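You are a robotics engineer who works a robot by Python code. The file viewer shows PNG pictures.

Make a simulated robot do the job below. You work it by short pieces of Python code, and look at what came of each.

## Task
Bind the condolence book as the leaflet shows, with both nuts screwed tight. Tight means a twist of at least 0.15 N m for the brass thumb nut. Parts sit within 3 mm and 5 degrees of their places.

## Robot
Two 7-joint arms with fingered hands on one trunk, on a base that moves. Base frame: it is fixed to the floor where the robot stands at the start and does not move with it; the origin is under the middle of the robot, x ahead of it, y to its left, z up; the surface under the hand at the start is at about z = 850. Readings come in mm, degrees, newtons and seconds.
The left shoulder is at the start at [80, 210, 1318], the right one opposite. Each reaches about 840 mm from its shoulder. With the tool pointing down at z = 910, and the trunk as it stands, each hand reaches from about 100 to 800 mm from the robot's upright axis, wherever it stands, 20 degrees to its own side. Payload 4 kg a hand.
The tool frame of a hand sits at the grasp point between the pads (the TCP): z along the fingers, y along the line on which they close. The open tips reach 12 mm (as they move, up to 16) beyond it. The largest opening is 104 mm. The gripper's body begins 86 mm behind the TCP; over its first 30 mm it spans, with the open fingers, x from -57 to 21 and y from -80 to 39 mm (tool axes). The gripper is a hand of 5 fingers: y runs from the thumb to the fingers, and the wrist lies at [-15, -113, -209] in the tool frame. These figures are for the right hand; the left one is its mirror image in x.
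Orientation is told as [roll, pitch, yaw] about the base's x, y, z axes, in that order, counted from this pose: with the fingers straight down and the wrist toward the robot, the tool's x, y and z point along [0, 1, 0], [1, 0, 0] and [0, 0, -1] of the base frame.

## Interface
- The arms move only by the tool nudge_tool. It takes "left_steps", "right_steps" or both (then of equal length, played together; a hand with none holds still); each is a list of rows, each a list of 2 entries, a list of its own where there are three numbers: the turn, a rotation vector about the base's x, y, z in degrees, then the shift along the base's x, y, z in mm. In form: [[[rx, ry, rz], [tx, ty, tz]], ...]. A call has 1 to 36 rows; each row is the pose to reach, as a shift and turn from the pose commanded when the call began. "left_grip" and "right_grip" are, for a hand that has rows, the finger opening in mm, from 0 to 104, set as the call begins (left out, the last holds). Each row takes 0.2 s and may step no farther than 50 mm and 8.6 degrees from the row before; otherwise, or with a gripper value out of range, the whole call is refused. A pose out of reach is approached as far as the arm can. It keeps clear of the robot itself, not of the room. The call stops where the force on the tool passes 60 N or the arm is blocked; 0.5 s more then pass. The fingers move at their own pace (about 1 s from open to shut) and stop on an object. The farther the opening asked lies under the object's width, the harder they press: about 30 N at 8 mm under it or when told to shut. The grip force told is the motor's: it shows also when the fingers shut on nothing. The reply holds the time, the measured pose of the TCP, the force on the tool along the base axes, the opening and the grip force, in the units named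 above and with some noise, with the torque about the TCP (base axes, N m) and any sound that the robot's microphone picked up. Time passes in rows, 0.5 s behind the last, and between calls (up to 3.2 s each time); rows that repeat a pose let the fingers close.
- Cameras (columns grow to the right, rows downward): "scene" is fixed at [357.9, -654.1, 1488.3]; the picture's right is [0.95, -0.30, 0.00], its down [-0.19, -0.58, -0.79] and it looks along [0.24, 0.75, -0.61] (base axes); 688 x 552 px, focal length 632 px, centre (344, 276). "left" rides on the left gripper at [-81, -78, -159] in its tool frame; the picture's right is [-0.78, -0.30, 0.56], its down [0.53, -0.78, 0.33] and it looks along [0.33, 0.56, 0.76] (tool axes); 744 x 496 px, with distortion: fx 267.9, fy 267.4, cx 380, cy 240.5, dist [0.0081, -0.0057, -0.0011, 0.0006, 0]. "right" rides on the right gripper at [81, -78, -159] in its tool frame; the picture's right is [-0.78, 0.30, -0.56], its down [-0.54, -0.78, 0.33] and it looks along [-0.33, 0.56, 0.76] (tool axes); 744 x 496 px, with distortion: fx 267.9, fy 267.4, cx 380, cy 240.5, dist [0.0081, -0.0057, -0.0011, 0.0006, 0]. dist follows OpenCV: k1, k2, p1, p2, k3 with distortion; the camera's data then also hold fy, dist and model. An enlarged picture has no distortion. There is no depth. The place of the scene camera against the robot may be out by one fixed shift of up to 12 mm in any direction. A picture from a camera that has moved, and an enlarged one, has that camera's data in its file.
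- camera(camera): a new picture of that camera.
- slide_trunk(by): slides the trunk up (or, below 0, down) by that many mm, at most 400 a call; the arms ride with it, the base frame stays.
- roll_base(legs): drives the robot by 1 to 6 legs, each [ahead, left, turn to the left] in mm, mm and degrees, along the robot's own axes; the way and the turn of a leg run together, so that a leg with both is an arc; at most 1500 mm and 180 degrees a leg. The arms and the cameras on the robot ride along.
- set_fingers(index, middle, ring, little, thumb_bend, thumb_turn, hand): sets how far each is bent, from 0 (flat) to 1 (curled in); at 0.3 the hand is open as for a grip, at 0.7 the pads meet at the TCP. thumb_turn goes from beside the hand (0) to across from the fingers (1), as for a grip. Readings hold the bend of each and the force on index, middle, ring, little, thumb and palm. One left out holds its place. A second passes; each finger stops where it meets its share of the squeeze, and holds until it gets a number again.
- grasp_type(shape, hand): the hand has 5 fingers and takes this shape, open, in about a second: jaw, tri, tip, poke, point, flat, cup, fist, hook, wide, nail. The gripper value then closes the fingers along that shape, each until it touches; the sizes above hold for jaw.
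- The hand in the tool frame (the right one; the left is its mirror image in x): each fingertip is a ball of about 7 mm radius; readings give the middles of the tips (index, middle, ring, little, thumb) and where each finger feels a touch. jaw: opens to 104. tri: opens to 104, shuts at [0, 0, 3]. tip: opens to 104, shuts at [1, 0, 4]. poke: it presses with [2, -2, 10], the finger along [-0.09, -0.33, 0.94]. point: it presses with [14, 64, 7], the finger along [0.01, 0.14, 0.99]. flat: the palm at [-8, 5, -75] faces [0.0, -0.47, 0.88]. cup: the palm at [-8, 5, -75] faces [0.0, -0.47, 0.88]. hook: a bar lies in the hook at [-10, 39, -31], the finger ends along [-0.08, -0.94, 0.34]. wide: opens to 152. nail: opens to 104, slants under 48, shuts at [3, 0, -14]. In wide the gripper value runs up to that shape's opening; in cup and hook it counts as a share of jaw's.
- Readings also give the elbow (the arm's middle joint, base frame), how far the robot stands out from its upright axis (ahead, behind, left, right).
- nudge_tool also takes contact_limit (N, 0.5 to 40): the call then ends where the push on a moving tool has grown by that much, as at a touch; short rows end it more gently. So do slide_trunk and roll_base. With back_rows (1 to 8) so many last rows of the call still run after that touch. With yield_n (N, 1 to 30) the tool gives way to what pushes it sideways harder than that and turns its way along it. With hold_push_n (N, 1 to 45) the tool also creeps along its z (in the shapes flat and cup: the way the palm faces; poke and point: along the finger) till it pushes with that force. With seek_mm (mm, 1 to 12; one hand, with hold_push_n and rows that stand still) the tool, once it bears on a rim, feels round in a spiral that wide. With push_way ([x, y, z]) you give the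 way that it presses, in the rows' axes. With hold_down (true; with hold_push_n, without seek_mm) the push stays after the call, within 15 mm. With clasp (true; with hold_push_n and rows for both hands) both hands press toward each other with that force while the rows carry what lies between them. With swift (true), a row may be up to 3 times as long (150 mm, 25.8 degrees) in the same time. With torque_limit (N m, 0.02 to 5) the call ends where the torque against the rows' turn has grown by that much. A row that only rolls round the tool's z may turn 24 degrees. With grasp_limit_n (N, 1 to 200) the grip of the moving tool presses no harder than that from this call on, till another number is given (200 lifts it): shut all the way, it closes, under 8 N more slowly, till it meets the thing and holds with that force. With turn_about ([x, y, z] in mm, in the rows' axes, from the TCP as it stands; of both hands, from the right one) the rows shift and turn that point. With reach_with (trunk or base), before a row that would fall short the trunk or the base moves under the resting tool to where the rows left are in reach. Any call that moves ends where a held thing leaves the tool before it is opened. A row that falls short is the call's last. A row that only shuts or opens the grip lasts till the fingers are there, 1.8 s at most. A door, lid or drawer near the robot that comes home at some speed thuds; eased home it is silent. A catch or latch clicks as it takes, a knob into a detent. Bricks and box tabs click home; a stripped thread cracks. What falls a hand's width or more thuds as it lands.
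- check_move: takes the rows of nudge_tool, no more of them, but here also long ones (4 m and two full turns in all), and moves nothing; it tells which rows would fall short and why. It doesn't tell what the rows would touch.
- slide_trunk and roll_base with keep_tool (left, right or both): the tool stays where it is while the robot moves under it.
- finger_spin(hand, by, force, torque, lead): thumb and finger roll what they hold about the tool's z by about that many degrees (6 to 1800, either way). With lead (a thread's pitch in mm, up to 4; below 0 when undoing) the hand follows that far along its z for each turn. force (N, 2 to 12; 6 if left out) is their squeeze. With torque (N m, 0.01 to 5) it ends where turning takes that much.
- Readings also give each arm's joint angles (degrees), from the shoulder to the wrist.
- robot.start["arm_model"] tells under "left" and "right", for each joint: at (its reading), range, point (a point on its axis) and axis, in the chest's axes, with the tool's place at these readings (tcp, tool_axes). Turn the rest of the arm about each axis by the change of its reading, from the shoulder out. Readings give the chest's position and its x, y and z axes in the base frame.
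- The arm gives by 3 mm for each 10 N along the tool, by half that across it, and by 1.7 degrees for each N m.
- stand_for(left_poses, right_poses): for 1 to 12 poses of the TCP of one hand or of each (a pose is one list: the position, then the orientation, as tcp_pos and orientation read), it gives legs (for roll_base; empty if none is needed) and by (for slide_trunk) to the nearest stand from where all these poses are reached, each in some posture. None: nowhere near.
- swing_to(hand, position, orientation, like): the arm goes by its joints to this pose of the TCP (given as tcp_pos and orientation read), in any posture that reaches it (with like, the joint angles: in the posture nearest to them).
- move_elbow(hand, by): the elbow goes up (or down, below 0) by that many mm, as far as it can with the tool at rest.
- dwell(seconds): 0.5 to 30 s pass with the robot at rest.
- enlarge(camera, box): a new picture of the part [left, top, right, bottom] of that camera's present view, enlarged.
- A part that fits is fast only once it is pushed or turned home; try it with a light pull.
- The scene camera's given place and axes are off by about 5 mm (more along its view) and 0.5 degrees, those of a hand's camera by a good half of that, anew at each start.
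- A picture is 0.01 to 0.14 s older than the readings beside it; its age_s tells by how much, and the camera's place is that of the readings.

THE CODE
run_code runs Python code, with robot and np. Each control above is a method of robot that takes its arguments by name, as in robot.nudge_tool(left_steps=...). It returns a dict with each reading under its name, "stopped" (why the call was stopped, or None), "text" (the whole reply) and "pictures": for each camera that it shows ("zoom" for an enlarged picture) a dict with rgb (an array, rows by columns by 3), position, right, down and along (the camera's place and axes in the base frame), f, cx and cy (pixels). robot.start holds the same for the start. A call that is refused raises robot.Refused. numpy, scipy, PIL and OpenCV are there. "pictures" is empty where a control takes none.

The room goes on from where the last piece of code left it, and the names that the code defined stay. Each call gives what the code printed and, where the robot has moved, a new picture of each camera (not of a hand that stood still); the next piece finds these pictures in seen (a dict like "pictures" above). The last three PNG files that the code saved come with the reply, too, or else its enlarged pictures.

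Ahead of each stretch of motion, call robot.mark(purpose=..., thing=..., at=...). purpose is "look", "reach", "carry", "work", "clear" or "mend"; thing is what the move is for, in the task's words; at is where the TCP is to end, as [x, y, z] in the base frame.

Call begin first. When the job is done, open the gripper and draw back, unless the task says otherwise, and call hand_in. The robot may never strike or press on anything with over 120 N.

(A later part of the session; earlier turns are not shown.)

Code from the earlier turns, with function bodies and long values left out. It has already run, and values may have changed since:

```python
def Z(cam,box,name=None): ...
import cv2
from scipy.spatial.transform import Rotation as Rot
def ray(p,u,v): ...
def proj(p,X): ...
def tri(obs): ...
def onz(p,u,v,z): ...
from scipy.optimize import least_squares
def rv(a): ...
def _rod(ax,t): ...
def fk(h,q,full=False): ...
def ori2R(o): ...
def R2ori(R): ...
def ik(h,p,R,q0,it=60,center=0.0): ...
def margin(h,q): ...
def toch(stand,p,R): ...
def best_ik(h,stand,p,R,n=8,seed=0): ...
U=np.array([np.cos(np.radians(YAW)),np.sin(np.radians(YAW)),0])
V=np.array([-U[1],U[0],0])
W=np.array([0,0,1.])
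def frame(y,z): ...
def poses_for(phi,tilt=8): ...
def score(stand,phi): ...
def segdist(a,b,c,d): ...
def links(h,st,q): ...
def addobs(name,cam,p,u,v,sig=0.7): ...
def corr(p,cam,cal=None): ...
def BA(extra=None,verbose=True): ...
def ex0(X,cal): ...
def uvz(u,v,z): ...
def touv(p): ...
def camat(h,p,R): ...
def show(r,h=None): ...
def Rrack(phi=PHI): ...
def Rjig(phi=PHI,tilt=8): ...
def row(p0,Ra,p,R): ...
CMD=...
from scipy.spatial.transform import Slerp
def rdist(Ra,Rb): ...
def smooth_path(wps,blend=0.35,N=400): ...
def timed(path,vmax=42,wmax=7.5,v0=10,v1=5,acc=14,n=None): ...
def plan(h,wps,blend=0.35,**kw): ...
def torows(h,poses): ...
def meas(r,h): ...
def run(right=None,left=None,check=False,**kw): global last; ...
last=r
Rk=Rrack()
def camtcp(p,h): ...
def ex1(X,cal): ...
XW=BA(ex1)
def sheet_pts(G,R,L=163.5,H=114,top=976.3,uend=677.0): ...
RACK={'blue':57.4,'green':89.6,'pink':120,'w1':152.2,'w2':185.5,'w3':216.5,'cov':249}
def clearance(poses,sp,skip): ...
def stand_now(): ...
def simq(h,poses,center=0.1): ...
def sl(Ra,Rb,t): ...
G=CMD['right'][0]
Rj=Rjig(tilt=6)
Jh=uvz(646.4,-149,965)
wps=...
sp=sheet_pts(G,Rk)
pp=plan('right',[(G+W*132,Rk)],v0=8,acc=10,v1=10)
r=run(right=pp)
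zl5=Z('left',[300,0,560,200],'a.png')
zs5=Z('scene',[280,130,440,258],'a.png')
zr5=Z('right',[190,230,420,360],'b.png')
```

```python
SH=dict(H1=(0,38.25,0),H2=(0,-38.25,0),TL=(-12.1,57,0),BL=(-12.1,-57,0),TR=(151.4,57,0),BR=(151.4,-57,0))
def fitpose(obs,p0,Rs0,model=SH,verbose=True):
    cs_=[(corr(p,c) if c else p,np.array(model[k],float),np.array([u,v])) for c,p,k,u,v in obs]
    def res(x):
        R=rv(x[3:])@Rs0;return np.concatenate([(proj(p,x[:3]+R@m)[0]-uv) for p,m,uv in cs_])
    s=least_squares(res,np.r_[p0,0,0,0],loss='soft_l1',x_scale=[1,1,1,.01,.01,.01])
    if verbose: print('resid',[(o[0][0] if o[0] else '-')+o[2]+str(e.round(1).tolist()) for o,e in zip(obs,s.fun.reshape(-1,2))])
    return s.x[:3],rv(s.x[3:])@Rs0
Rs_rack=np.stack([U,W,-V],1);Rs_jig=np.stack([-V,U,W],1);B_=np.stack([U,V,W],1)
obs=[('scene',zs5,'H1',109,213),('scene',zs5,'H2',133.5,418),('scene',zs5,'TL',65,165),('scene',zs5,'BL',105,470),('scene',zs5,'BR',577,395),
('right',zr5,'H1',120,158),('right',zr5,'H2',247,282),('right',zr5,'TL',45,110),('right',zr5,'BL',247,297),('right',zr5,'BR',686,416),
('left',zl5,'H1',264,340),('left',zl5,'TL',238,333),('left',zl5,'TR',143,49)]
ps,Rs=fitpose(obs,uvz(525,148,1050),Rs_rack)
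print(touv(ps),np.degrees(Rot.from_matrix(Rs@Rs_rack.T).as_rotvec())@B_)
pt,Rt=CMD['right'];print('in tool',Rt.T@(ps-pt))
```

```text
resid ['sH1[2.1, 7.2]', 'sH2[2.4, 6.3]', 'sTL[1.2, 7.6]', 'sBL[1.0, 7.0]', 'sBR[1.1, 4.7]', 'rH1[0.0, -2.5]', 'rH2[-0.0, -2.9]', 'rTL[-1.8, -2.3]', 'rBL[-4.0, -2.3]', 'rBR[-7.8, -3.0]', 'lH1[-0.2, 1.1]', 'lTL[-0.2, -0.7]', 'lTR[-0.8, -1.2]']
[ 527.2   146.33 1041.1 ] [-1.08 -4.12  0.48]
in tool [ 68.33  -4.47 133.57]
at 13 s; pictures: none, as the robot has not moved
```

```python
def inhand(ps,Rs,pt,Rt): return Rt.T@(ps-pt),Rt.T@Rs
def tool_for(ps,Rs,ih): Rt=Rs@ih[1].T;return ps-Rt@ih[0],Rt
def Rsj(tilt,roll=0): return rv(V*np.radians(roll))@rv(-U*np.radians(tilt))@Rs_jig
def sp_from(ih): return np.array([ih[0]+ih[1]@np.array([a,b,-3]) for a in np.linspace(-12,164,12) for b in np.linspace(-57,57,8)])
IH=inhand(ps,Rs,*CMD['right'])
PM=uvz(598.1,-10.9,925.8)
pt,Rt=tool_for(PM+W*41,Rsj(5),IH);print(touv(pt),R2ori(Rt))
G=CMD['right'][0]
wps=[(G+W*18-V*5,Rk),(uvz(660,10,1112),sl(Rk,Rt,0.45)),(pt+uvz(3,19,60),sl(Rk,Rt,0.9)),(pt+W*20,Rt),(pt,Rt)]
pp=plan('right',wps,blend=0.6,v0=10,acc=10)
for a,b,c in zip(pp,clearance(pp,sp_from(IH),['w1']),simq('right',pp)): print(touv(a[0]).round(),b,c)
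c=run(right=pp,check=True)
if 'every row' in c['text']: r=run(right=pp)
```

```text
[ 646.48 -152.63  976.9 ] [-35.04  84.38 -86.81]
[ 665.  146. 1112.] (29, 997, 511) ([-12, 97, 114, 69, -74, -112, -84], 0, [546.0, 26.0, 1365.0])
[ 665.  134. 1117.] (33, 1008, 511) ([-10, 99, 115, 70, -77, -112, -82], 0, [549.0, 21.0, 1374.0])
[ 664.  120. 1116.] (37, 1011, 507) ([-9, 100, 116, 71, -80, -112, -79], 0, [555.0, 16.0, 1378.0])
[ 664.  103. 1116.] (35, 1011, 501) ([-7, 100, 117, 73, -82, -111, -75], 0, [561.0, 9.0, 1381.0])
[ 663.   86. 1115.] (35, 1012, 495) ([-5, 101, 118, 74, -85, -111, -71], 0, [567.0, 1.0, 1383.0])
[ 662.   69. 1114.] (44, 1014, 491) ([-3, 101, 119, 75, -88, -111, -67], 0, [574.0, -6.0, 1384.0])
[ 662.   51. 1114.] (57, 1017, 488) ([-1, 101, 119, 76, -90, -111, -63], 0, [581.0, -14.0, 1385.0])
[ 661.   34. 1113.] (69, 1021, 486) ([1, 101, 119, 77, -93, -111, -59], 0, [588.0, -23.0, 1385.0])
[ 660.   17. 1112.] (81, 1026, 486) ([3, 101, 120, 78, -95, -111, -55], 0, [595.0, -32.0, 1384.0])
[ 659.   -1. 1106.] (87, 1027, 487) ([6, 100, 120, 79, -97, -111, -52], 0, [602.0, -42.0, 1380.0])
[ 658.  -20. 1097.] (89, 1025, 488) ([8, 98, 120, 79, -99, -110, -48], 0, [611.0, -53.0, 1372.0])
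[ 656.  -38. 1087.] (88, 1024, 492) ([11, 97, 120, 79, -101, -110, -44], 0, [619.0, -64.0, 1364.0])
[ 655.  -56. 1077.] (87, 1023, 496) ([13, 95, 120, 78, -102, -109, -40], 0, [626.0, -76.0, 1355.0])
[ 654.  -74. 1068.] (82, 1022, 501) ([16, 93, 120, 78, -103, -109, -36], 0, [633.0, -89.0, 1346.0])
[ 652.  -93. 1058.] (77, 1022, 508) ([19, 91, 120, 77, -104, -109, -32], 0, [639.0, -103.0, 1336.0])
[ 651. -111. 1049.] (73, 1022, 516) ([22, 90, 120, 76, -105, -108, -27], 0, [644.0, -117.0, 1326.0])
[ 650. -129. 1038.] (69, 1021, 524) ([25, 88, 119, 74, -106, -108, -22], 0, [648.0, -132.0, 1315.0])
[ 648. -141. 1021.] (59, 1010, 532) ([27, 85, 119, 72, -106, -107, -17], 0, [650.0, -143.0, 1301.0])
[ 647. -148. 1003.] (52, 990, 538) ([29, 82, 120, 70, -105, -106, -13], 0, [650.0, -152.0, 1286.0])
[ 646. -153.  986.] (54, 972, 541) ([30, 80, 120, 68, -104, -106, -10], 0, [649.0, -158.0, 1273.0])
[ 646. -153.  977.] (54, 963, 541) ([30, 78, 120, 67, -103, -105, -10], 0, [648.0, -160.0, 1266.0])
21 rows every row is in reach
right fingertips at the last pose, as now bent (base frame): [[624.0, -231.0, 969.0], [611.0, -242.0, 970.0], [641.0, -304.0, 988.0], [634.0, -316.0, 991.0], [618.0, -236.0, 984.0]]
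right uvz [ 647.  -154.4  977. ] err [ 0.5 -1.8  0.1] [0.02 0.02 0.07] F [0.4, -0.7, -0.8] T [-0.07, -0.02, 0.0] w 0.0 g 29.7 [15.1, 14.9, 0.0, 0.0, 29.4, 0.1]
   q [30.6, 78.6, 119.7, 67.3, -103.3, -105.2, -10.6] elbow [651.6, -159.3, 1268.1]
stopped None t 17.6 {'right_touch': [[7.5, 2.9, 4.3], [-9.5, 3.4, 4.6], None, None, [-0.8, -1.9, 3.1]], "right joints allow a turn about the tool's z of": [60.0, -80.0]}
at 18 s; pictures: scene, right
```

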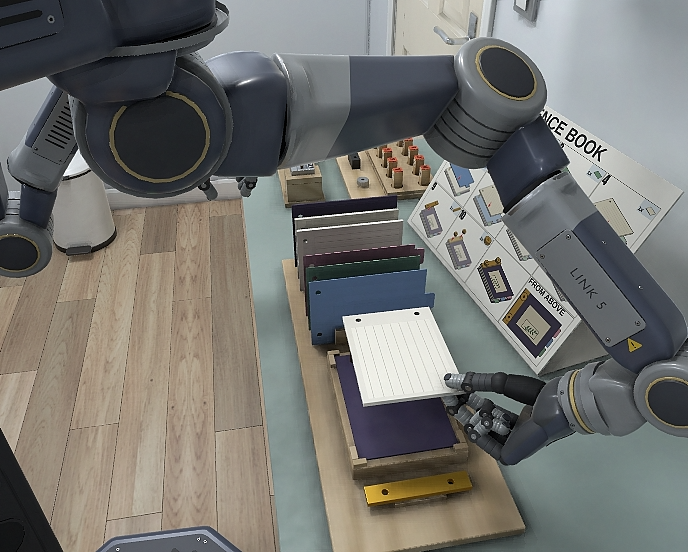

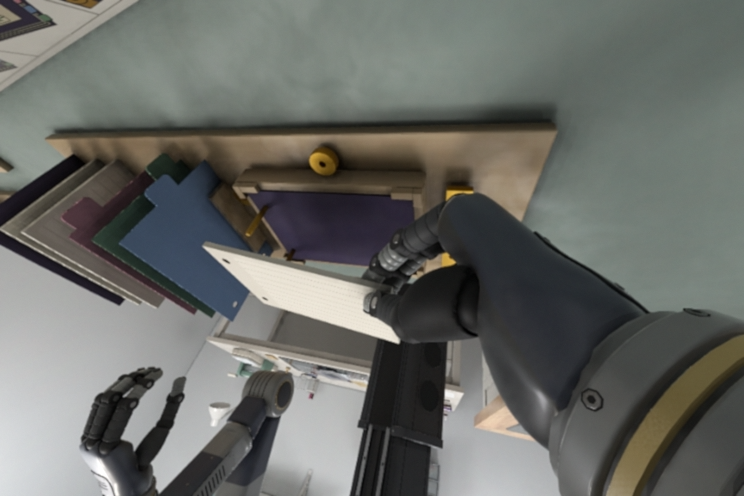

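```python
SBOX=[325,295,440,387];LBOX=[525,45,650,150]
zs6=Z('scene',SBOX,'a.png')
zl6=Z('left',LBOX,'b.png')
zr6=Z('right',[190,190,330,320],'c.png')
for nm,z,c in (('S',zs6,'scene'),('L',zl6,'left'),('R',zr6,'right')):
    print(nm,z['position'],z['f'],{k:proj(corr(z,c),XW[k])[0].round(1).tolist() for k in ('p1top','p2top','p1bot','p2bot')})
```

```text
S [ 357.9 -654.1 1488.3] 3783.6 {'p1top': [162.2, 270.3], 'p2top': [499.8, 228.0], 'p1bot': [162.1, 397.3], 'p2bot': [490.5, 354.8]}
L [ 363.6   49.6 1212.7] 1274.9 {'p1top': [370.9, 355.0], 'p2top': [190.4, 165.4], 'p1bot': [365.9, 464.4], 'p2bot': [202.0, 278.7]}
R [ 780.3 -307.7 1060.2] 1028.9 {'p1top': [444.5, 327.5], 'p2top': [316.8, 170.0], 'p1bot': [494.9, 226.7], 'p2bot': [388.3, 61.1]}
at 18 s; pictures: a.png, b.png, c.png
```

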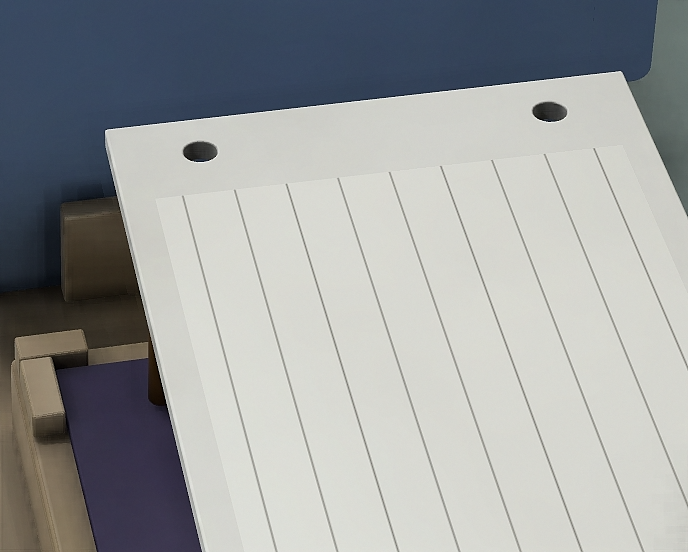

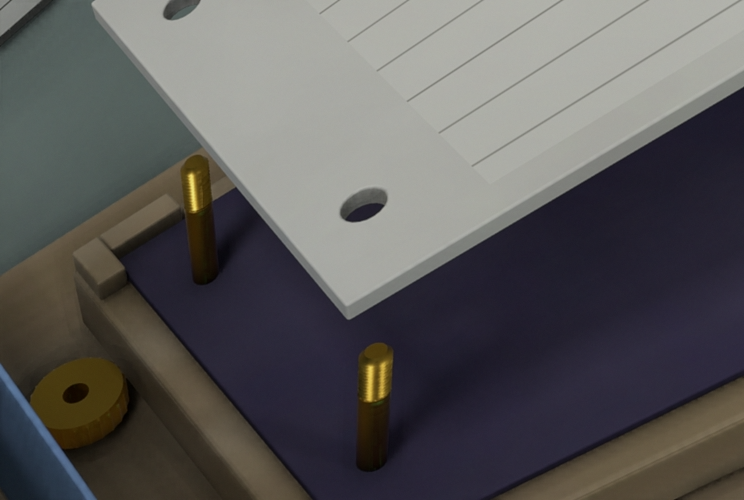

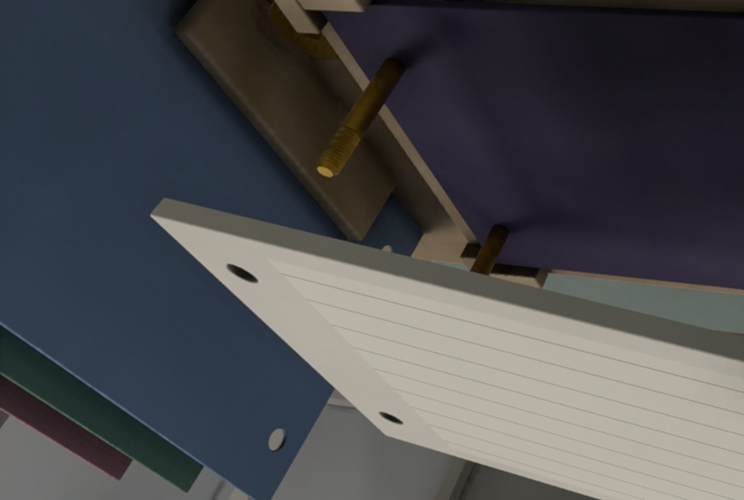

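```python
def reg(p,cam,pairs):
    q=corr(p,cam);d=np.array([np.array([u,v])-proj(q,XW[k] if isinstance(k,str) else k)[0] for k,u,v in pairs]);print('reg',cam,d.round(1).tolist())
    q['cx']=q['cx']+d[:,0].mean();q['cy']=q['cy']+d[:,1].mean();return q
L6=reg(zl6,'left',[('p1top',376,351),('p2top',196,161),('p1bot',371,461),('p2bot',205,276)])
R6=reg(zr6,'right',[('p2top',325,171),('p2bot',395,65),('p1bot',500,231)])
S6=corr(zs6,'scene')
obs=[(None,S6,'H2',200,151.5),(None,S6,'H1',549.5,111.5),(None,S6,'BL',106,129.5),(None,S6,'TL',621.5,71),
(None,L6,'H2',363.5,204.5),(None,L6,'BL',347,306),(None,L6,'H1',182,7),
(None,R6,'H1',242,273),(None,R6,'H2',391,418),(None,R6,'TL',151,215),(None,R6,'BL',385,433)]
sc_=corr(seen['scene'],'scene')
ps,Rs=fitpose(obs,PM+W*41,Rsj(5))
def rep(ps,Rs):
    print('holes mid',touv(ps),'rel posts',touv(ps-PM),'rot vs flat (u,v,z)',np.degrees(Rot.from_matrix(Rs@Rs_jig.T).as_rotvec())@B_)
    for k,pk in (('H1','p2top'),('H2','p1top')): print(k,'bottom rel post tip',touv(ps+Rs@(np.array(SH[k])-[0,0,THK])-XW[pk]))
THK=6
rep(ps,Rs)
print(tri([(S6,200,151.5),(L6,363.5,204.5)]),tri([(S6,549.5,111.5),(L6,182,7)]))
print(proj(sc_,[ps+Rs@np.array(SH['BR'])]))
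zs7=Z('scene',[335,350,495,478],'a.png')
print(proj(corr(zs7,'scene'),[ps+Rs@np.array(SH[k]) for k in ('BR','TR')]))
```

```text
reg left [[5.1, -4.0], [5.6, -4.4], [5.1, -3.4], [3.0, -2.7]]
reg right [[8.2, 1.0], [6.7, 3.9], [5.1, 4.3]]
resid ['-H2[1.0, 0.4]', '-H1[0.5, 1.0]', '-BL[0.4, -0.0]', '-TL[-1.4, 1.0]', '-H2[0.7, 1.3]', '-BL[-1.1, 0.4]', '-H1[0.8, -0.1]', '-H1[-2.3, 0.6]', '-H2[0.0, 1.8]', '-TL[-4.5, -0.4]', '-BL[0.8, 3.9]']
holes mid [605.85 -13.38 961.14] rel posts [ 7.75 -2.48 35.34] rot vs flat (u,v,z) [-6.19 -1.15 -1.84]
H1 bottom rel post tip [ 7.85 -4.5  30.13]
H2 bottom rel post tip [ 7.96 -1.9  28.58]
(array([560.82, -88.05, 960.58]), [0.17, 0.17]) (array([ 636.28, -100.5 ,  962.13]), [0.02, 0.02])
[[364.38 402.84]]
[[126.33 228.04]
 [567.77 172.05]]
at 18 s; pictures: a.png
```

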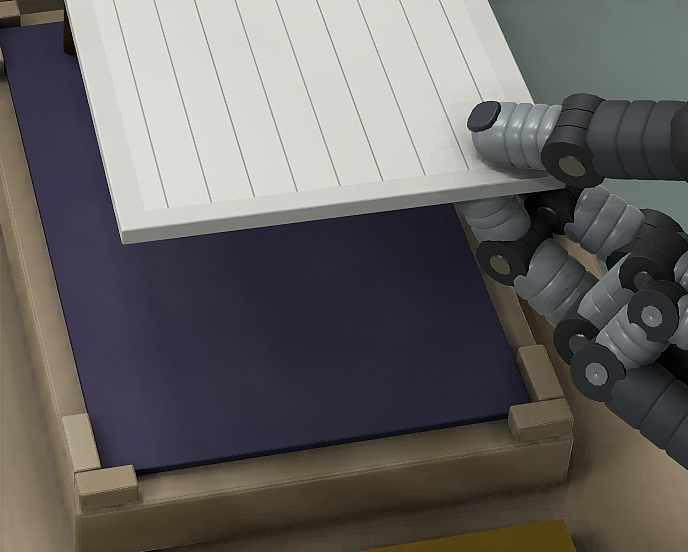

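```python
obs.append((None,corr(zs7,'scene'),'BR',120,231))
ps,Rs=fitpose(obs,ps,Rs);rep(ps,Rs)
IH=inhand(ps,Rs,*CMD['right'])
def sheet_at(h,tilt,du=0,dv=0):
    # mid-plane of the holes on the post axes; h = height of the top face over the post tips
    R=Rsj(tilt);return PM+W*(h-THK/2)+R[:,2]*THK/2+U*du+V*dv,R
t1=tool_for(*sheet_at(THK+4,5),IH)
print(touv(t1[0]))
pp=plan('right',[t1],vmax=12,v0=6,v1=3,acc=5)
r=run(right=pp)
SBOX=[325,315,440,407];LBOX=[525,55,640,155]
zs6=Z('scene',SBOX,'a.png')
zl6=Z('left',LBOX,'b.png')
zr6=Z('right',[190,215,330,345],'c.png')
```

```text
resid ['-H2[0.5, 0.5]', '-H1[0.4, 2.3]', '-BL[0.2, -0.5]', '-TL[-0.9, 2.2]', '-H2[0.3, 2.4]', '-BL[-2.4, 1.4]', '-H1[2.6, -0.8]', '-H1[-0.6, 0.7]', '-H2[0.1, 1.5]', '-TL[-2.8, -0.1]', '-BL[0.3, 3.6]', '-BR[2.3, -0.0]']
holes mid [605.76 -13.49 961.04] rel posts [ 7.66 -2.59 35.24] rot vs flat (u,v,z) [-5.85 -1.18 -2.18]
H1 bottom rel post tip [ 7.75 -4.81 30.05]
H2 bottom rel post tip [ 7.88 -1.75 28.45]
[ 644.29 -148.38  948.63]
right uvz [ 644.1 -148.9  948.7] err [-0.2 -0.6  0.1] [-0.27 -0.14 -0.2 ] F [0.6, -0.8, -0.7] T [-0.06, -0.04, 0.01] w 0.0 g 29.8 [15.0, 14.9, 0.0, 0.1, 29.4, 0.1]
   q [31.7, 74.2, 121.4, 61.3, -102.2, -103.5, -8.6] elbow [643.7, -167.9, 1248.0]
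stopped None t 18.6 {'right_touch': [[7.4, 3.0, 3.8], [-9.3, 2.6, 4.0], None, None, [-1.5, -1.0, 3.4]], "right joints allow a turn about the tool's z of": [50.0, -80.0]}
at 19 s; pictures: scene, right, a.png, b.png, c.png
```

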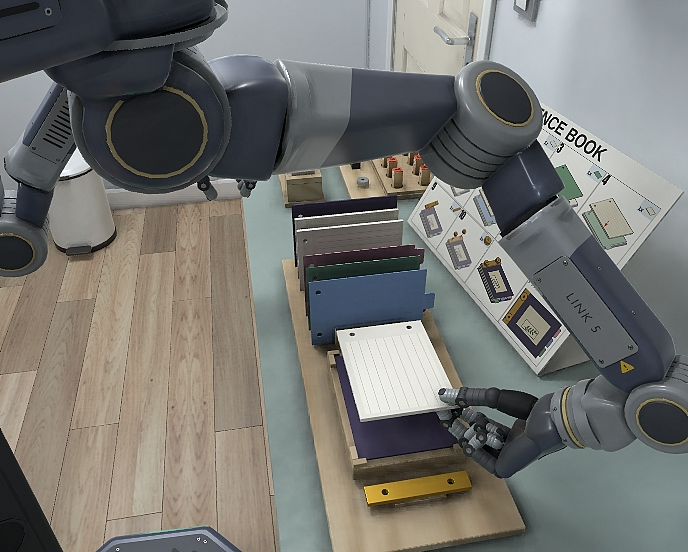

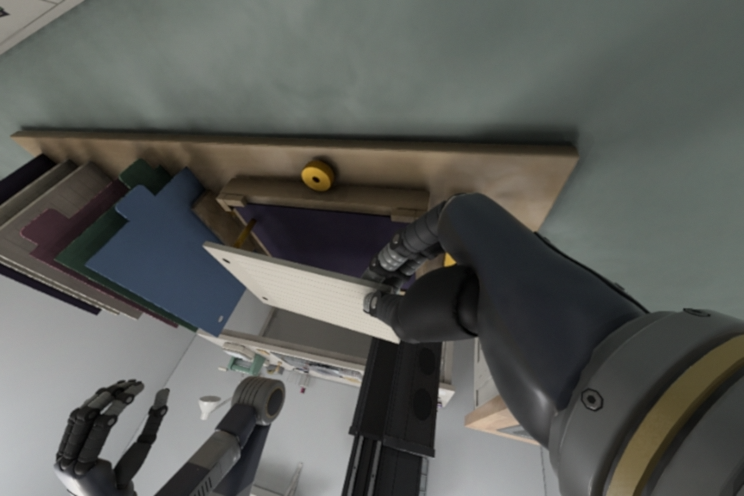

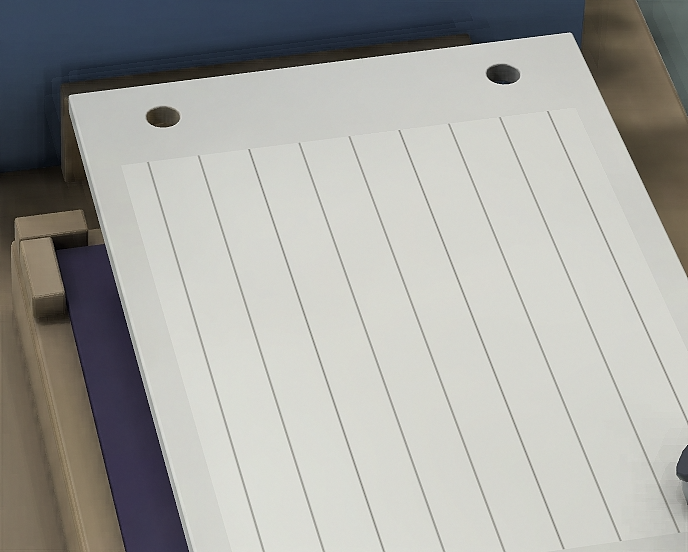

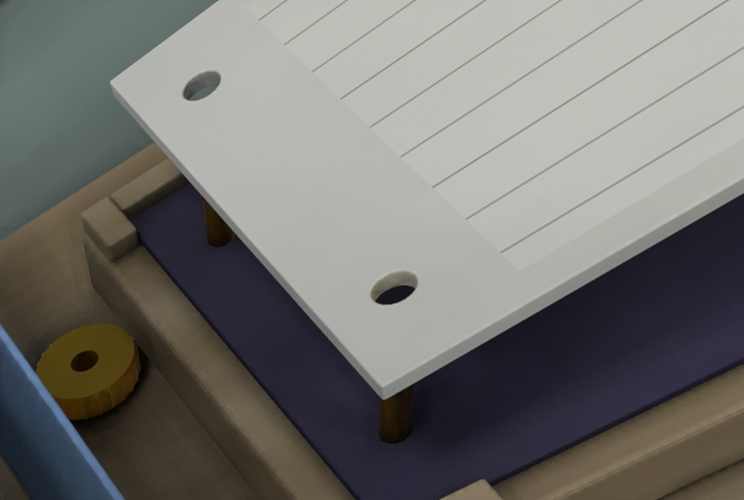

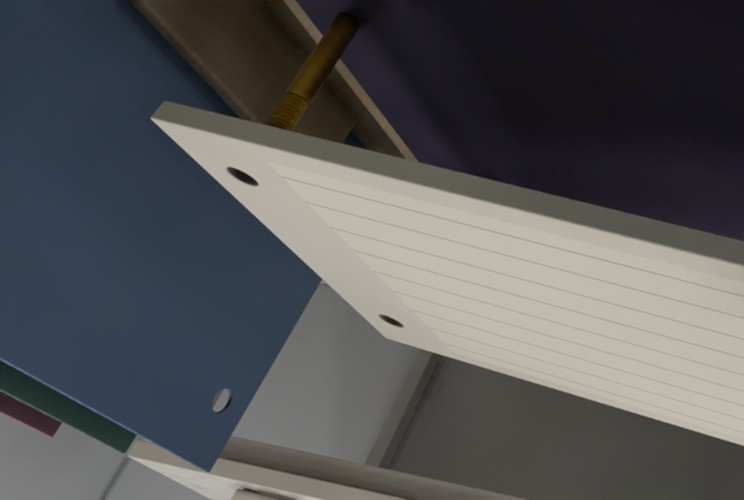

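```python
LREF=L6
def regauto(p,ref,center,half=55):
    # same camera at nearly the same place: find the shift on a still patch around the world point 'center'
    s=ref['f']/p['f']
    A=np.array([[s,0,ref['cx0']-s*p['cx']],[0,s,ref['cy0']-s*p['cy']]])
    g=cv2.warpAffine(cv2.cvtColor(p['rgb'],cv2.COLOR_RGB2GRAY).astype(np.float32),A,(ref['rgb'].shape[1],ref['rgb'].shape[0]))
    gr=cv2.cvtColor(ref['rgb'],cv2.COLOR_RGB2GRAY).astype(np.float32)
    cx,cy=np.round(proj(ref,center)[0]).astype(int)
    T=gr[cy-half:cy+half,cx-half:cx+half];m=22
    x0,y0=max(0,cx-half-m),max(0,cy-half-m)
    Sx=g[y0:cy+half+m,x0:cx+half+m]
    M=cv2.matchTemplate(Sx,T,cv2.TM_CCOEFF_NORMED);iy,ix=np.unravel_index(M.argmax(),M.shape)
    def sub(a,b,c): return 0.5*(a-c)/(a-2*b+c)
    dx=ix+(sub(*M[iy,ix-1:ix+2]) if 0<ix<M.shape[1]-1 else 0)+x0-(cx-half);dy=iy+(sub(*M[iy-1:iy+2,ix]) if 0<iy<M.shape[0]-1 else 0)+y0-(cy-half)
    print('autoreg',round(dx,1),round(dy,1),'ncc',round(float(M.max()),3))
    q=dict(ref);q['rgb']=p['rgb'];q['f']=p['f']
    q['cx']=p['cx']+(ref['cx']-ref['cx0']+dx)/s;q['cy']=p['cy']+(ref['cy']-ref['cy0']+dy)/s
    return q
# unshifted centre of the reference picture
tmp=Z('left',[525,45,650,150]);LREF['cx0'],LREF['cy0']=tmp['cx'],tmp['cy'];print(LREF['cx']-tmp['cx'],LREF['cy']-tmp['cy'],LREF['f'],tmp['f'])
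L7=regauto(zl6,LREF,XW['nutA']+uvz(-2,-6,0),half=52)
print(proj(L7,[XW['p1bot'],XW['p2bot'],XW['nutA']]))
S7=corr(zs6,'scene')
obs=[(None,S7,'H2',163,116.5),(None,S7,'H1',503,74),(None,S7,'BL',69,95),(None,S7,'TL',571,33),
(None,L7,'H2',394,287.5),(None,L7,'BL',383,387),(None,L7,'H1',202,85),(None,L7,'TL',110,82)]
ps,Rs=fitpose(obs,*sheet_at(10,5));rep(ps,Rs)
for a,b,k in [((163,116.5),(394,287.5),'p1top'),((503,74),(202,85),'p2top')]:
    X,e=tri([(S7,*a),(L7,*b)]);print(touv(X-XW[k]),e)
```

```text
4.693503635391835 -3.617980063337882 1274.9 1274.9
autoreg -1.1 -1.6 ncc 0.992
[[394.75 432.07]
 [222.35 236.81]
 [ 86.3  358.64]]
resid ['-H2[0.5, 0.0]', '-H1[0.3, -0.5]', '-BL[0.7, 0.1]', '-TL[-0.9, -0.7]', '-H2[1.0, -0.1]', '-BL[-1.5, 0.0]', '-H1[0.6, 0.4]', '-TL[0.8, 0.6]']
holes mid [598.4  -10.02 935.36] rel posts [0.3  0.88 9.56] rot vs flat (u,v,z) [-6.48 -0.44 -0.01]
H1 bottom rel post tip [0.36 0.03 3.82]
H2 bottom rel post tip [0.42 0.23 3.34]
[0.37 1.07 9.31] [0.08, 0.08]
[0.36 0.76 9.76] [0.12, 0.12]
at 19 s; pictures: 079_zoom.png
```

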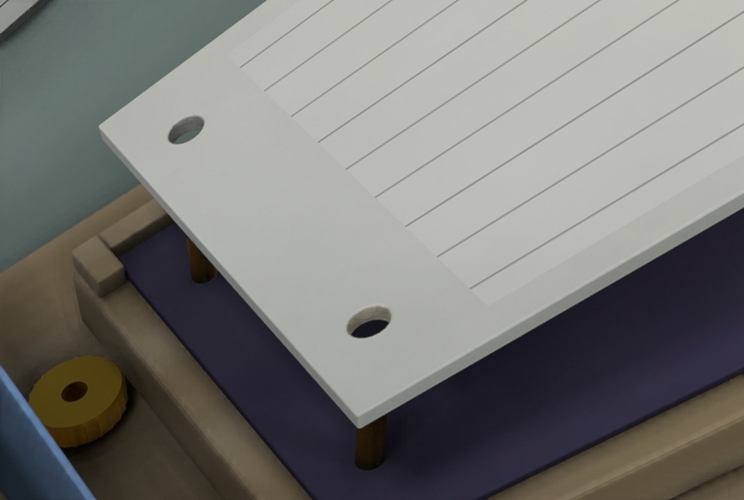

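```python
d=uvz(-0.35,-0.5,0)
pp=[]
for h,t in [(7,5),(4,5),(1,5),(-3,5.3),(-8,6.3),(-13,7.5),(-17,8.5)]:
    p,R=tool_for(*sheet_at(h,t),IH);pp.append((p+d,R))
print([touv(p).round(1).tolist() for p,R in pp])
r=run(right=pp,contact_limit=4)
zs6=Z('scene',[325,315,505,459],'a.png')
zl6=Z('left',LBOX,'b.png')
```

```text
[[643.9, -148.9, 945.6], [643.9, -148.9, 942.6], [643.9, -148.9, 939.6], [643.9, -148.8, 936.4], [643.9, -148.5, 933.7], [643.9, -148.1, 931.6], [643.9, -147.7, 930.0]]
right uvz [ 644.9 -150.   932.9] err [ 1.  -2.4  2.9] [ 0.86  0.   -0.22] F [0.5, -1.1, 0.0] T [-0.1, -0.03, -0.01] w 0.0 g 29.9 [14.8, 16.9, 0.0, 0.0, 30.0, 0.0]
   q [31.1, 72.3, 120.8, 59.9, -101.1, -101.8, -6.2] elbow [642.7, -160.7, 1236.8]
stopped stopped in row 7 (right hand): the force on the tool changed by as much as was asked; the commanded pose now lies on the row's line, as far along as the tool got t 20.7 {'right_touch': [[8.8, 3.5, 3.3], [-8.6, 3.5, 3.5], None, None, [-1.3, -2.4, 2.8]], "right joints allow a turn about the tool's z of": [50.0, -90.0], 'stopped in row 7 (right hand)': "the force on the tool changed by as much as was asked; the commanded pose now lies on the row's line, as far along as the tool got"}
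at 21 s; pictures: scene, right, a.png, b.png
```

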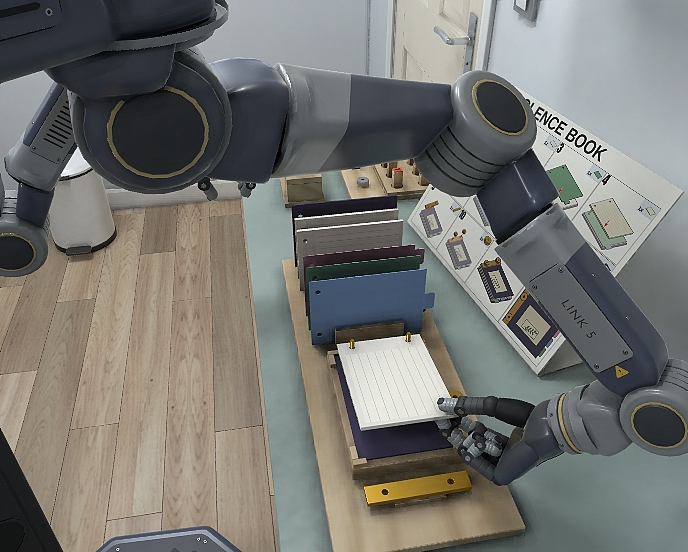

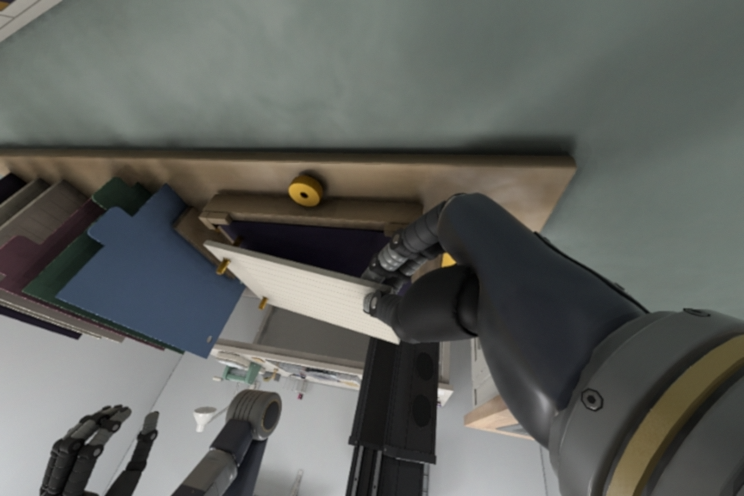

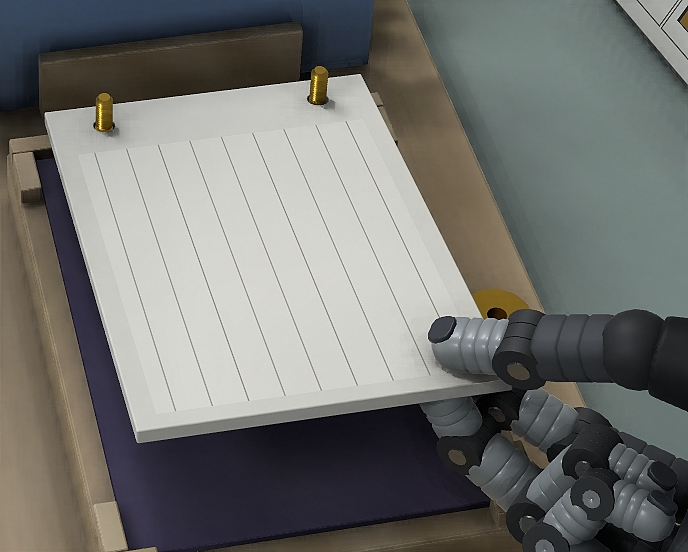

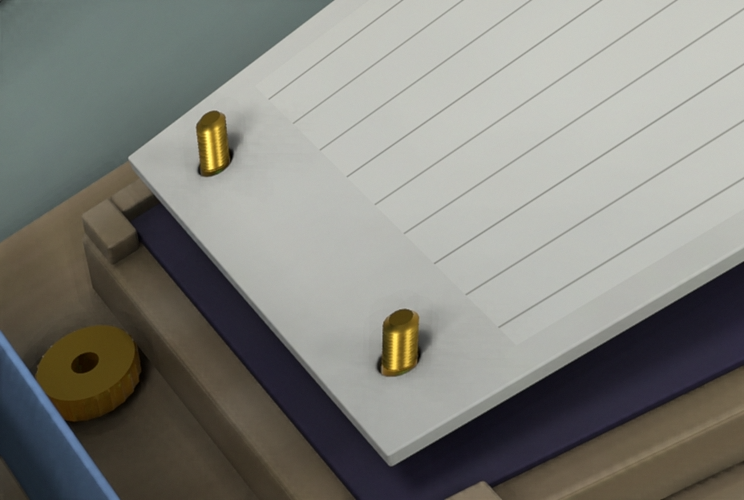

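```python
CMD['right']=pp[5]
print(last['right_bend'],last['right_fingertips'])
robot.mark(purpose='clear',thing='first block of pages',at=(CMD['right'][0]+uvz(24,-26,6)).tolist())
r=robot.set_fingers(thumb_bend=0.58,hand='right');last=r
print(r['right_bend'],r['right_fingertips'],r['right_finger forces'],r['right_contact_force'],r['stopped'])
zs6=Z('scene',[325,315,505,459],'a.png')
```

```text
[0.7, 0.7, 1.0, 1.0, 0.7, 1.0] [[8.4, 7.1, 4.6], [-8.7, 7.1, 4.3], [-24.6, -5.1, -66.1], [-37.5, -6.1, -71.6], [-0.8, -7.6, 3.1]]
[0.69, 0.7, 1.0, 1.0, 0.58, 1.0] [[8.4, 7.1, 4.6], [-8.5, 6.5, 3.6], [-25.4, -4.6, -65.7], [-35.9, -5.8, -71.3], [-1.7, -24.3, 3.2]] [0.2, 1.1, 0.1, 0.1, 0.1, 0.1] [0.6, 0.1, 0.3] None
at 22 s; pictures: scene, right, a.png
```

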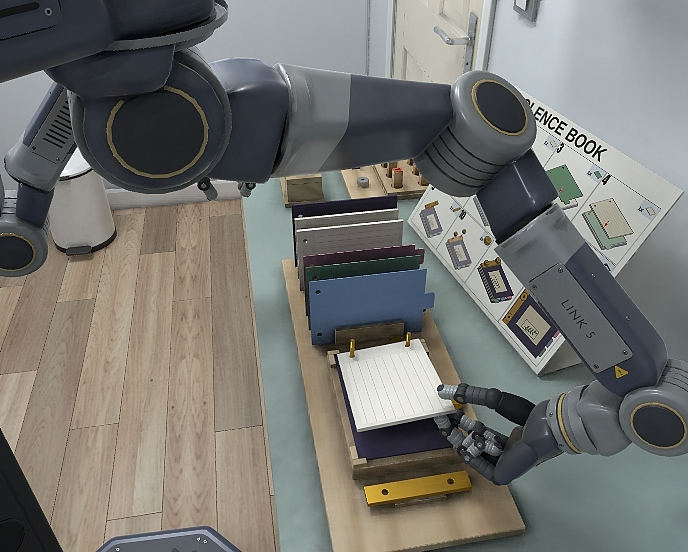

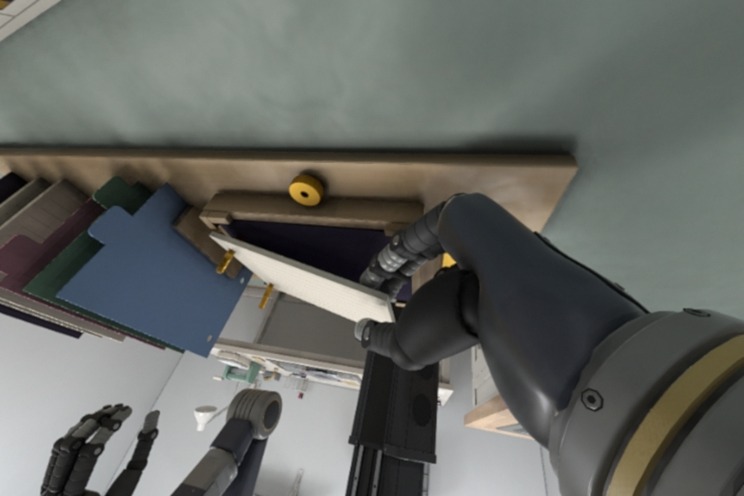

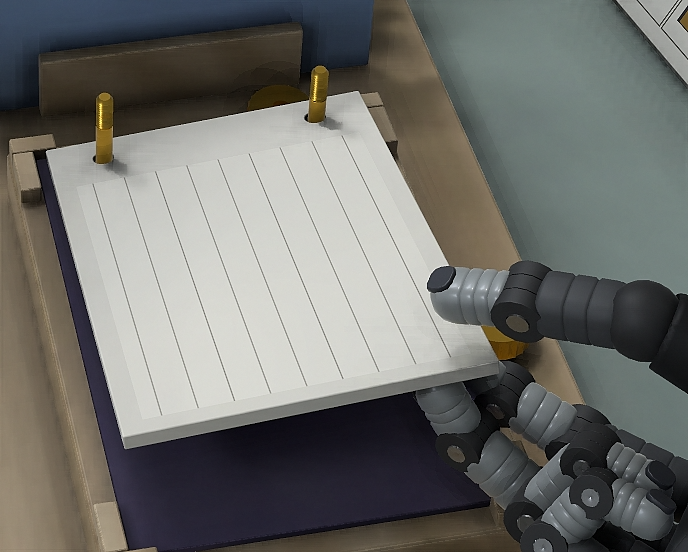

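```python
def outdir():
    z=CMD['right'][1][:,2].copy();z[2]=0;return -z/np.linalg.norm(z)
p,R=CMD['right'];o=outdir()
pp=[(p+o*4+W*1.5,R),(p+o*10+W*2.5,R),(p+o*17+W*3,R),(p+o*25+W*4,R),(p+o*34+W*8,R)]
r=run(right=pp)
zs6=Z('scene',[315,315,515,475],'a.png')
zl6=Z('left',[530,0,744,175],'b.png')
```

```text
right uvz [ 669.6 -172.9  941.1] err [ 0.3 -2.3  1.5] [-0.01  0.22 -0.12] F [0.4, -0.6, -0.7] T [0.0, 0.0, 0.01] w 17.8 g 0.1 [0.1, 0.0, 0.1, 0.0, 0.0, 0.0]
   q [37.1, 72.0, 117.8, 51.1, -101.7, -105.1, -3.1] elbow [643.8, -192.1, 1236.1]
stopped None t 23.2 {"right joints allow a turn about the tool's z of": [40.0, -80.0]}
at 23 s; pictures: scene, right, a.png, b.png
```

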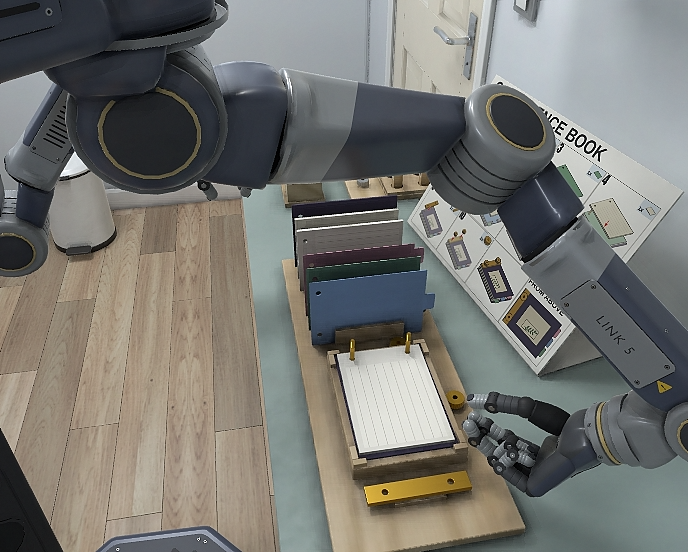

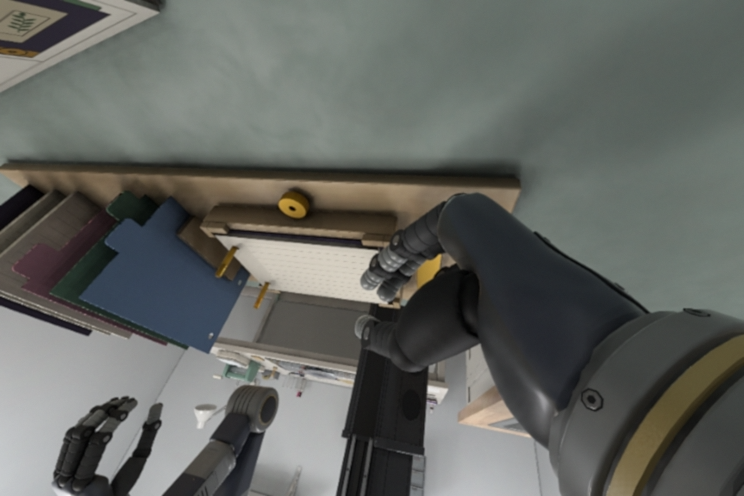

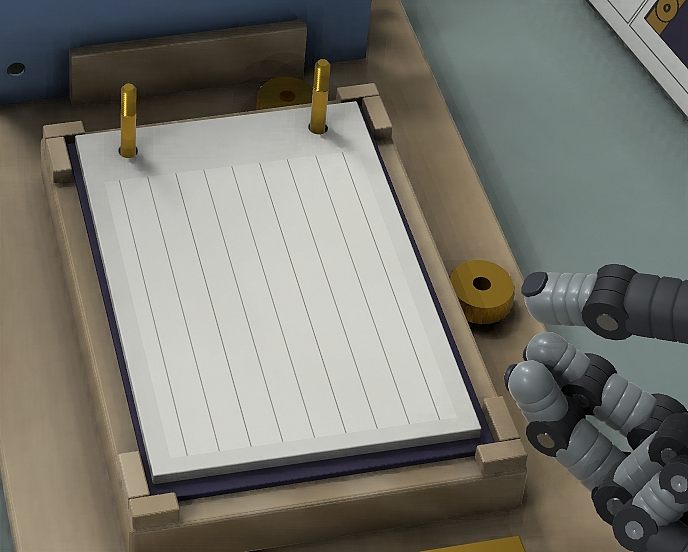

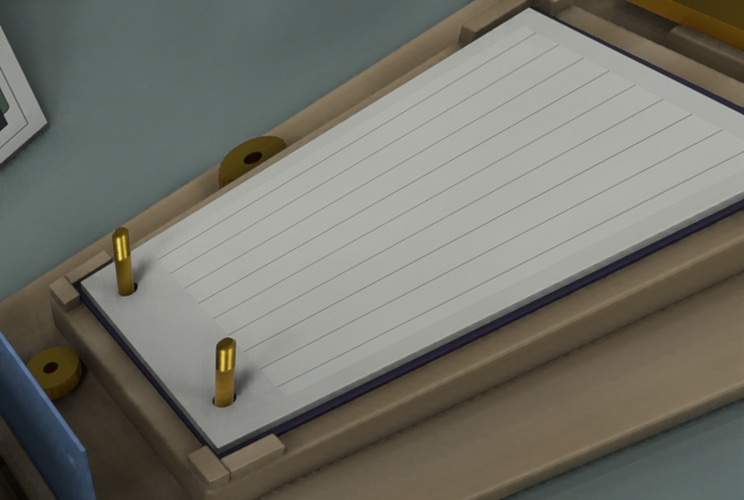

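```python
S8=corr(zs6,'scene');L8=regauto(zl6,LREF,XW['nutA']+uvz(-2,-6,0),half=52)
ps,Rs=fitpose([(None,S8,'BL',75.5,135),(None,S8,'TL',356,101),(None,S8,'BR',153,476),(None,S8,'TR',481,429),(None,L8,'TL',80,281),(None,L8,'BL',219,447),(None,L8,'TR',531,8)],PM-W*33,Rs_jig);rep(ps,Rs)
HS=[((9,13,4),8),((-9,13,4),8),((0,-13,3),8),((9,25,-8),9),((-9,26,-7),9),((0,-24,-16),10),((10,33,-33),10),((-9,35,-33),10),((-27,22,-40),10),((-42,18,-48),10),((-27,0,-45),9),((-40,-3,-55),9),((3,-38,-55),20),
    ((10,28,-80),14),((-45,28,-85),14),((5,-60,-100),22),((-40,-60,-100),22),((-15,-80,-150),48),((-15,-113,-209),60),((81,-78,-159),25)]
LA,LB,LC=np.array([780,263,850.]),np.array([798,-161,850.]),np.array([942,-153,1115.])
def leafd(X):
    e1=(LB-LA)/np.linalg.norm(LB-LA);e2=LC-LB;e2-=e1*(e2@e1);Lh=np.linalg.norm(e2);e2/=Lh
    a=np.clip((X-LA)@e1,0,425);b=np.clip((X-LA)@e2,0,Lh)
    return np.linalg.norm(X-(LA+a[:,None]*e1+b[:,None]*e2),axis=1)
GONE=['w1'];STACK=892.5
def boxd(X,lo,hi): return np.linalg.norm(np.maximum(0,np.maximum(np.array(lo)-X,X-np.array(hi))),axis=1)
def handclear(poses):
    C=np.array([h[0] for h in HS],float);rad=np.array([h[1] for h in HS]);out=[]
    for p,R in poses:
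        Xw=p+C@R.T;X=touv(Xw)
        rk=min([(boxd(X,(512,v-2,860),(684,v+2,982 if k=='cov' else 976.5))-rad).min() for k,v in RACK.items() if k not in GONE]+[999])
        jg=min((boxd(X,(535,-172,860),(665,10,max(STACK,892)))-rad).min(),(boxd(X,(556,-15,860),(640,-7,927))-rad).min(),(X[:,2]-rad-862).min())
        out.append((round(rk),round(jg),round((leafd(Xw)-rad).min())))
    return out
def to_rack(G,hover=20):
    p,R=CMD['right'];o=outdir()
    v=touv(G)[1]
    wps=[(p+o*3+W*40,sl(R,Rk,0.06)),(uvz(672,(touv(p)[1]+v)/2-10,1030),sl(R,Rk,0.55)),(G+uvz(8,-6,hover+32),sl(R,Rk,0.97)),(G+uvz(4,0,hover),Rk)]
    return plan('right',wps,blend=0.7,v0=12,v1=5,acc=12,wmax=7.8)
G2=uvz(665,87.3,967.5)
pp=to_rack(G2,hover=24)
for a,b in zip(pp,handclear(pp)): print(touv(a[0]).round(),b)
c=run(right=pp,check=True)
```

```text
autoreg -0.1 -1.1 ncc 0.92
resid ['-BL[-0.1, 0.6]', '-TL[-0.2, 0.3]', '-BR[0.1, -0.2]', '-TR[-1.0, -0.3]', '-TL[2.9, -1.0]', '-BL[-0.3, -0.5]', '-TR[-0.8, 0.1]']
holes mid [598.26 -12.03 892.18] rel posts [  0.16  -1.13 -33.62] rot vs flat (u,v,z) [ 0.12 -0.34 -0.51]
H1 bottom rel post tip [  0.21  -1.65 -39.47]
H2 bottom rel post tip [  0.27  -0.74 -39.81]
[ 670. -172.  957.] (211, 33, 154)
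[ 671. -168.  975.] (206, 49, 153)
[ 672. -156.  986.] (193, 60, 147)
[ 672. -141.  993.] (177, 66, 139)
[ 672. -127.  999.] (162, 73, 136)
[ 672. -112. 1005.] (145, 80, 129)
[ 672.  -97. 1011.] (129, 87, 123)
[ 672.  -82. 1017.] (113, 94, 121)
[ 672.  -67. 1024.] (100, 91, 115)
[ 672.  -51. 1028.] (86, 90, 107)
[ 672.  -33. 1029.] (72, 87, 102)
[ 672.  -14. 1028.] (56, 86, 98)
[ 672.    6. 1027.] (40, 88, 96)
[ 673.   25. 1026.] (32, 94, 95)
[ 673.   44. 1025.] (29, 102, 89)
[ 673.   63. 1024.] (31, 108, 86)
[ 672.   78. 1016.] (22, 109, 83)
[ 670.   85. 1002.] (10, 103, 77)
[669.  87. 992.] (3, 98, 73)
19 rows every row is in reach
right fingertips at the last pose, as now bent (base frame): [[667.0, 4.0, 995.0], [680.0, 1.0, 984.0], [735.0, -16.0, 1027.0], [746.0, -20.0, 1024.0], [671.0, -28.0, 989.0]]
at 23 s; pictures: scene
```

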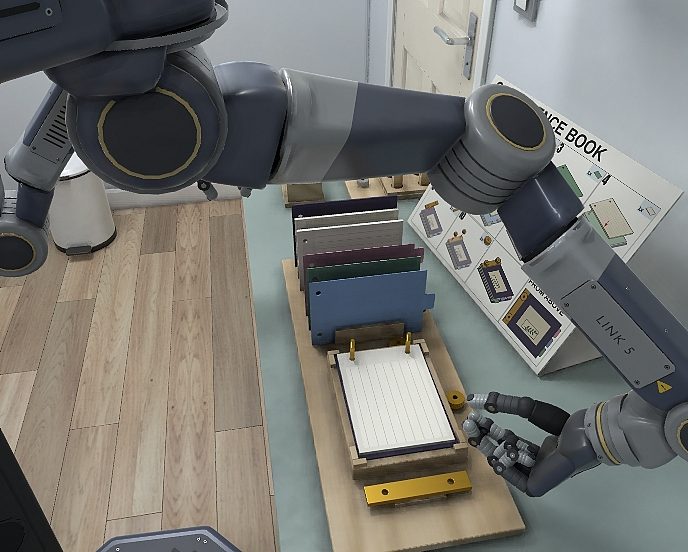

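```python
robot.mark(purpose='reach',thing='green divider',at=G2.tolist())
r=run(right=pp,right_grip=8.5)
print(r['right_shape'],r['right_fingertips'])
zl4=Z('left',[400,50,490,150],'a.png')
zr4=Z('right',[300,210,460,390],'b.png')
print(touv(camtcp(zr4,'right')[0]))
```

```text
right uvz [669.3  86.2 992. ] err [ 0.3 -1.1  0.5] [0.13 0.18 0.1 ] F [0.0, -0.4, 0.1] T [0.03, -0.02, -0.02] w 9.5 g 0.0 [0.0, 0.0, 0.0, 0.0, 0.1, 0.0]
   q [2.1, 90.4, 133.2, 65.1, -86.3, -98.5, -100.2] elbow [598.4, -23.5, 1333.5]
stopped None t 27.5 {"right joints allow a turn about the tool's z of": [180.0, -40.0]}
tri [[9.6, 12.0, 4.4], [-9.0, 10.4, 3.7], [-24.5, -7.4, -54.8], [-35.8, -8.0, -61.9], [0.4, -13.4, 3.6]]
[669.7   84.92 991.14]
at 27 s; pictures: scene, right, a.png, b.png
```

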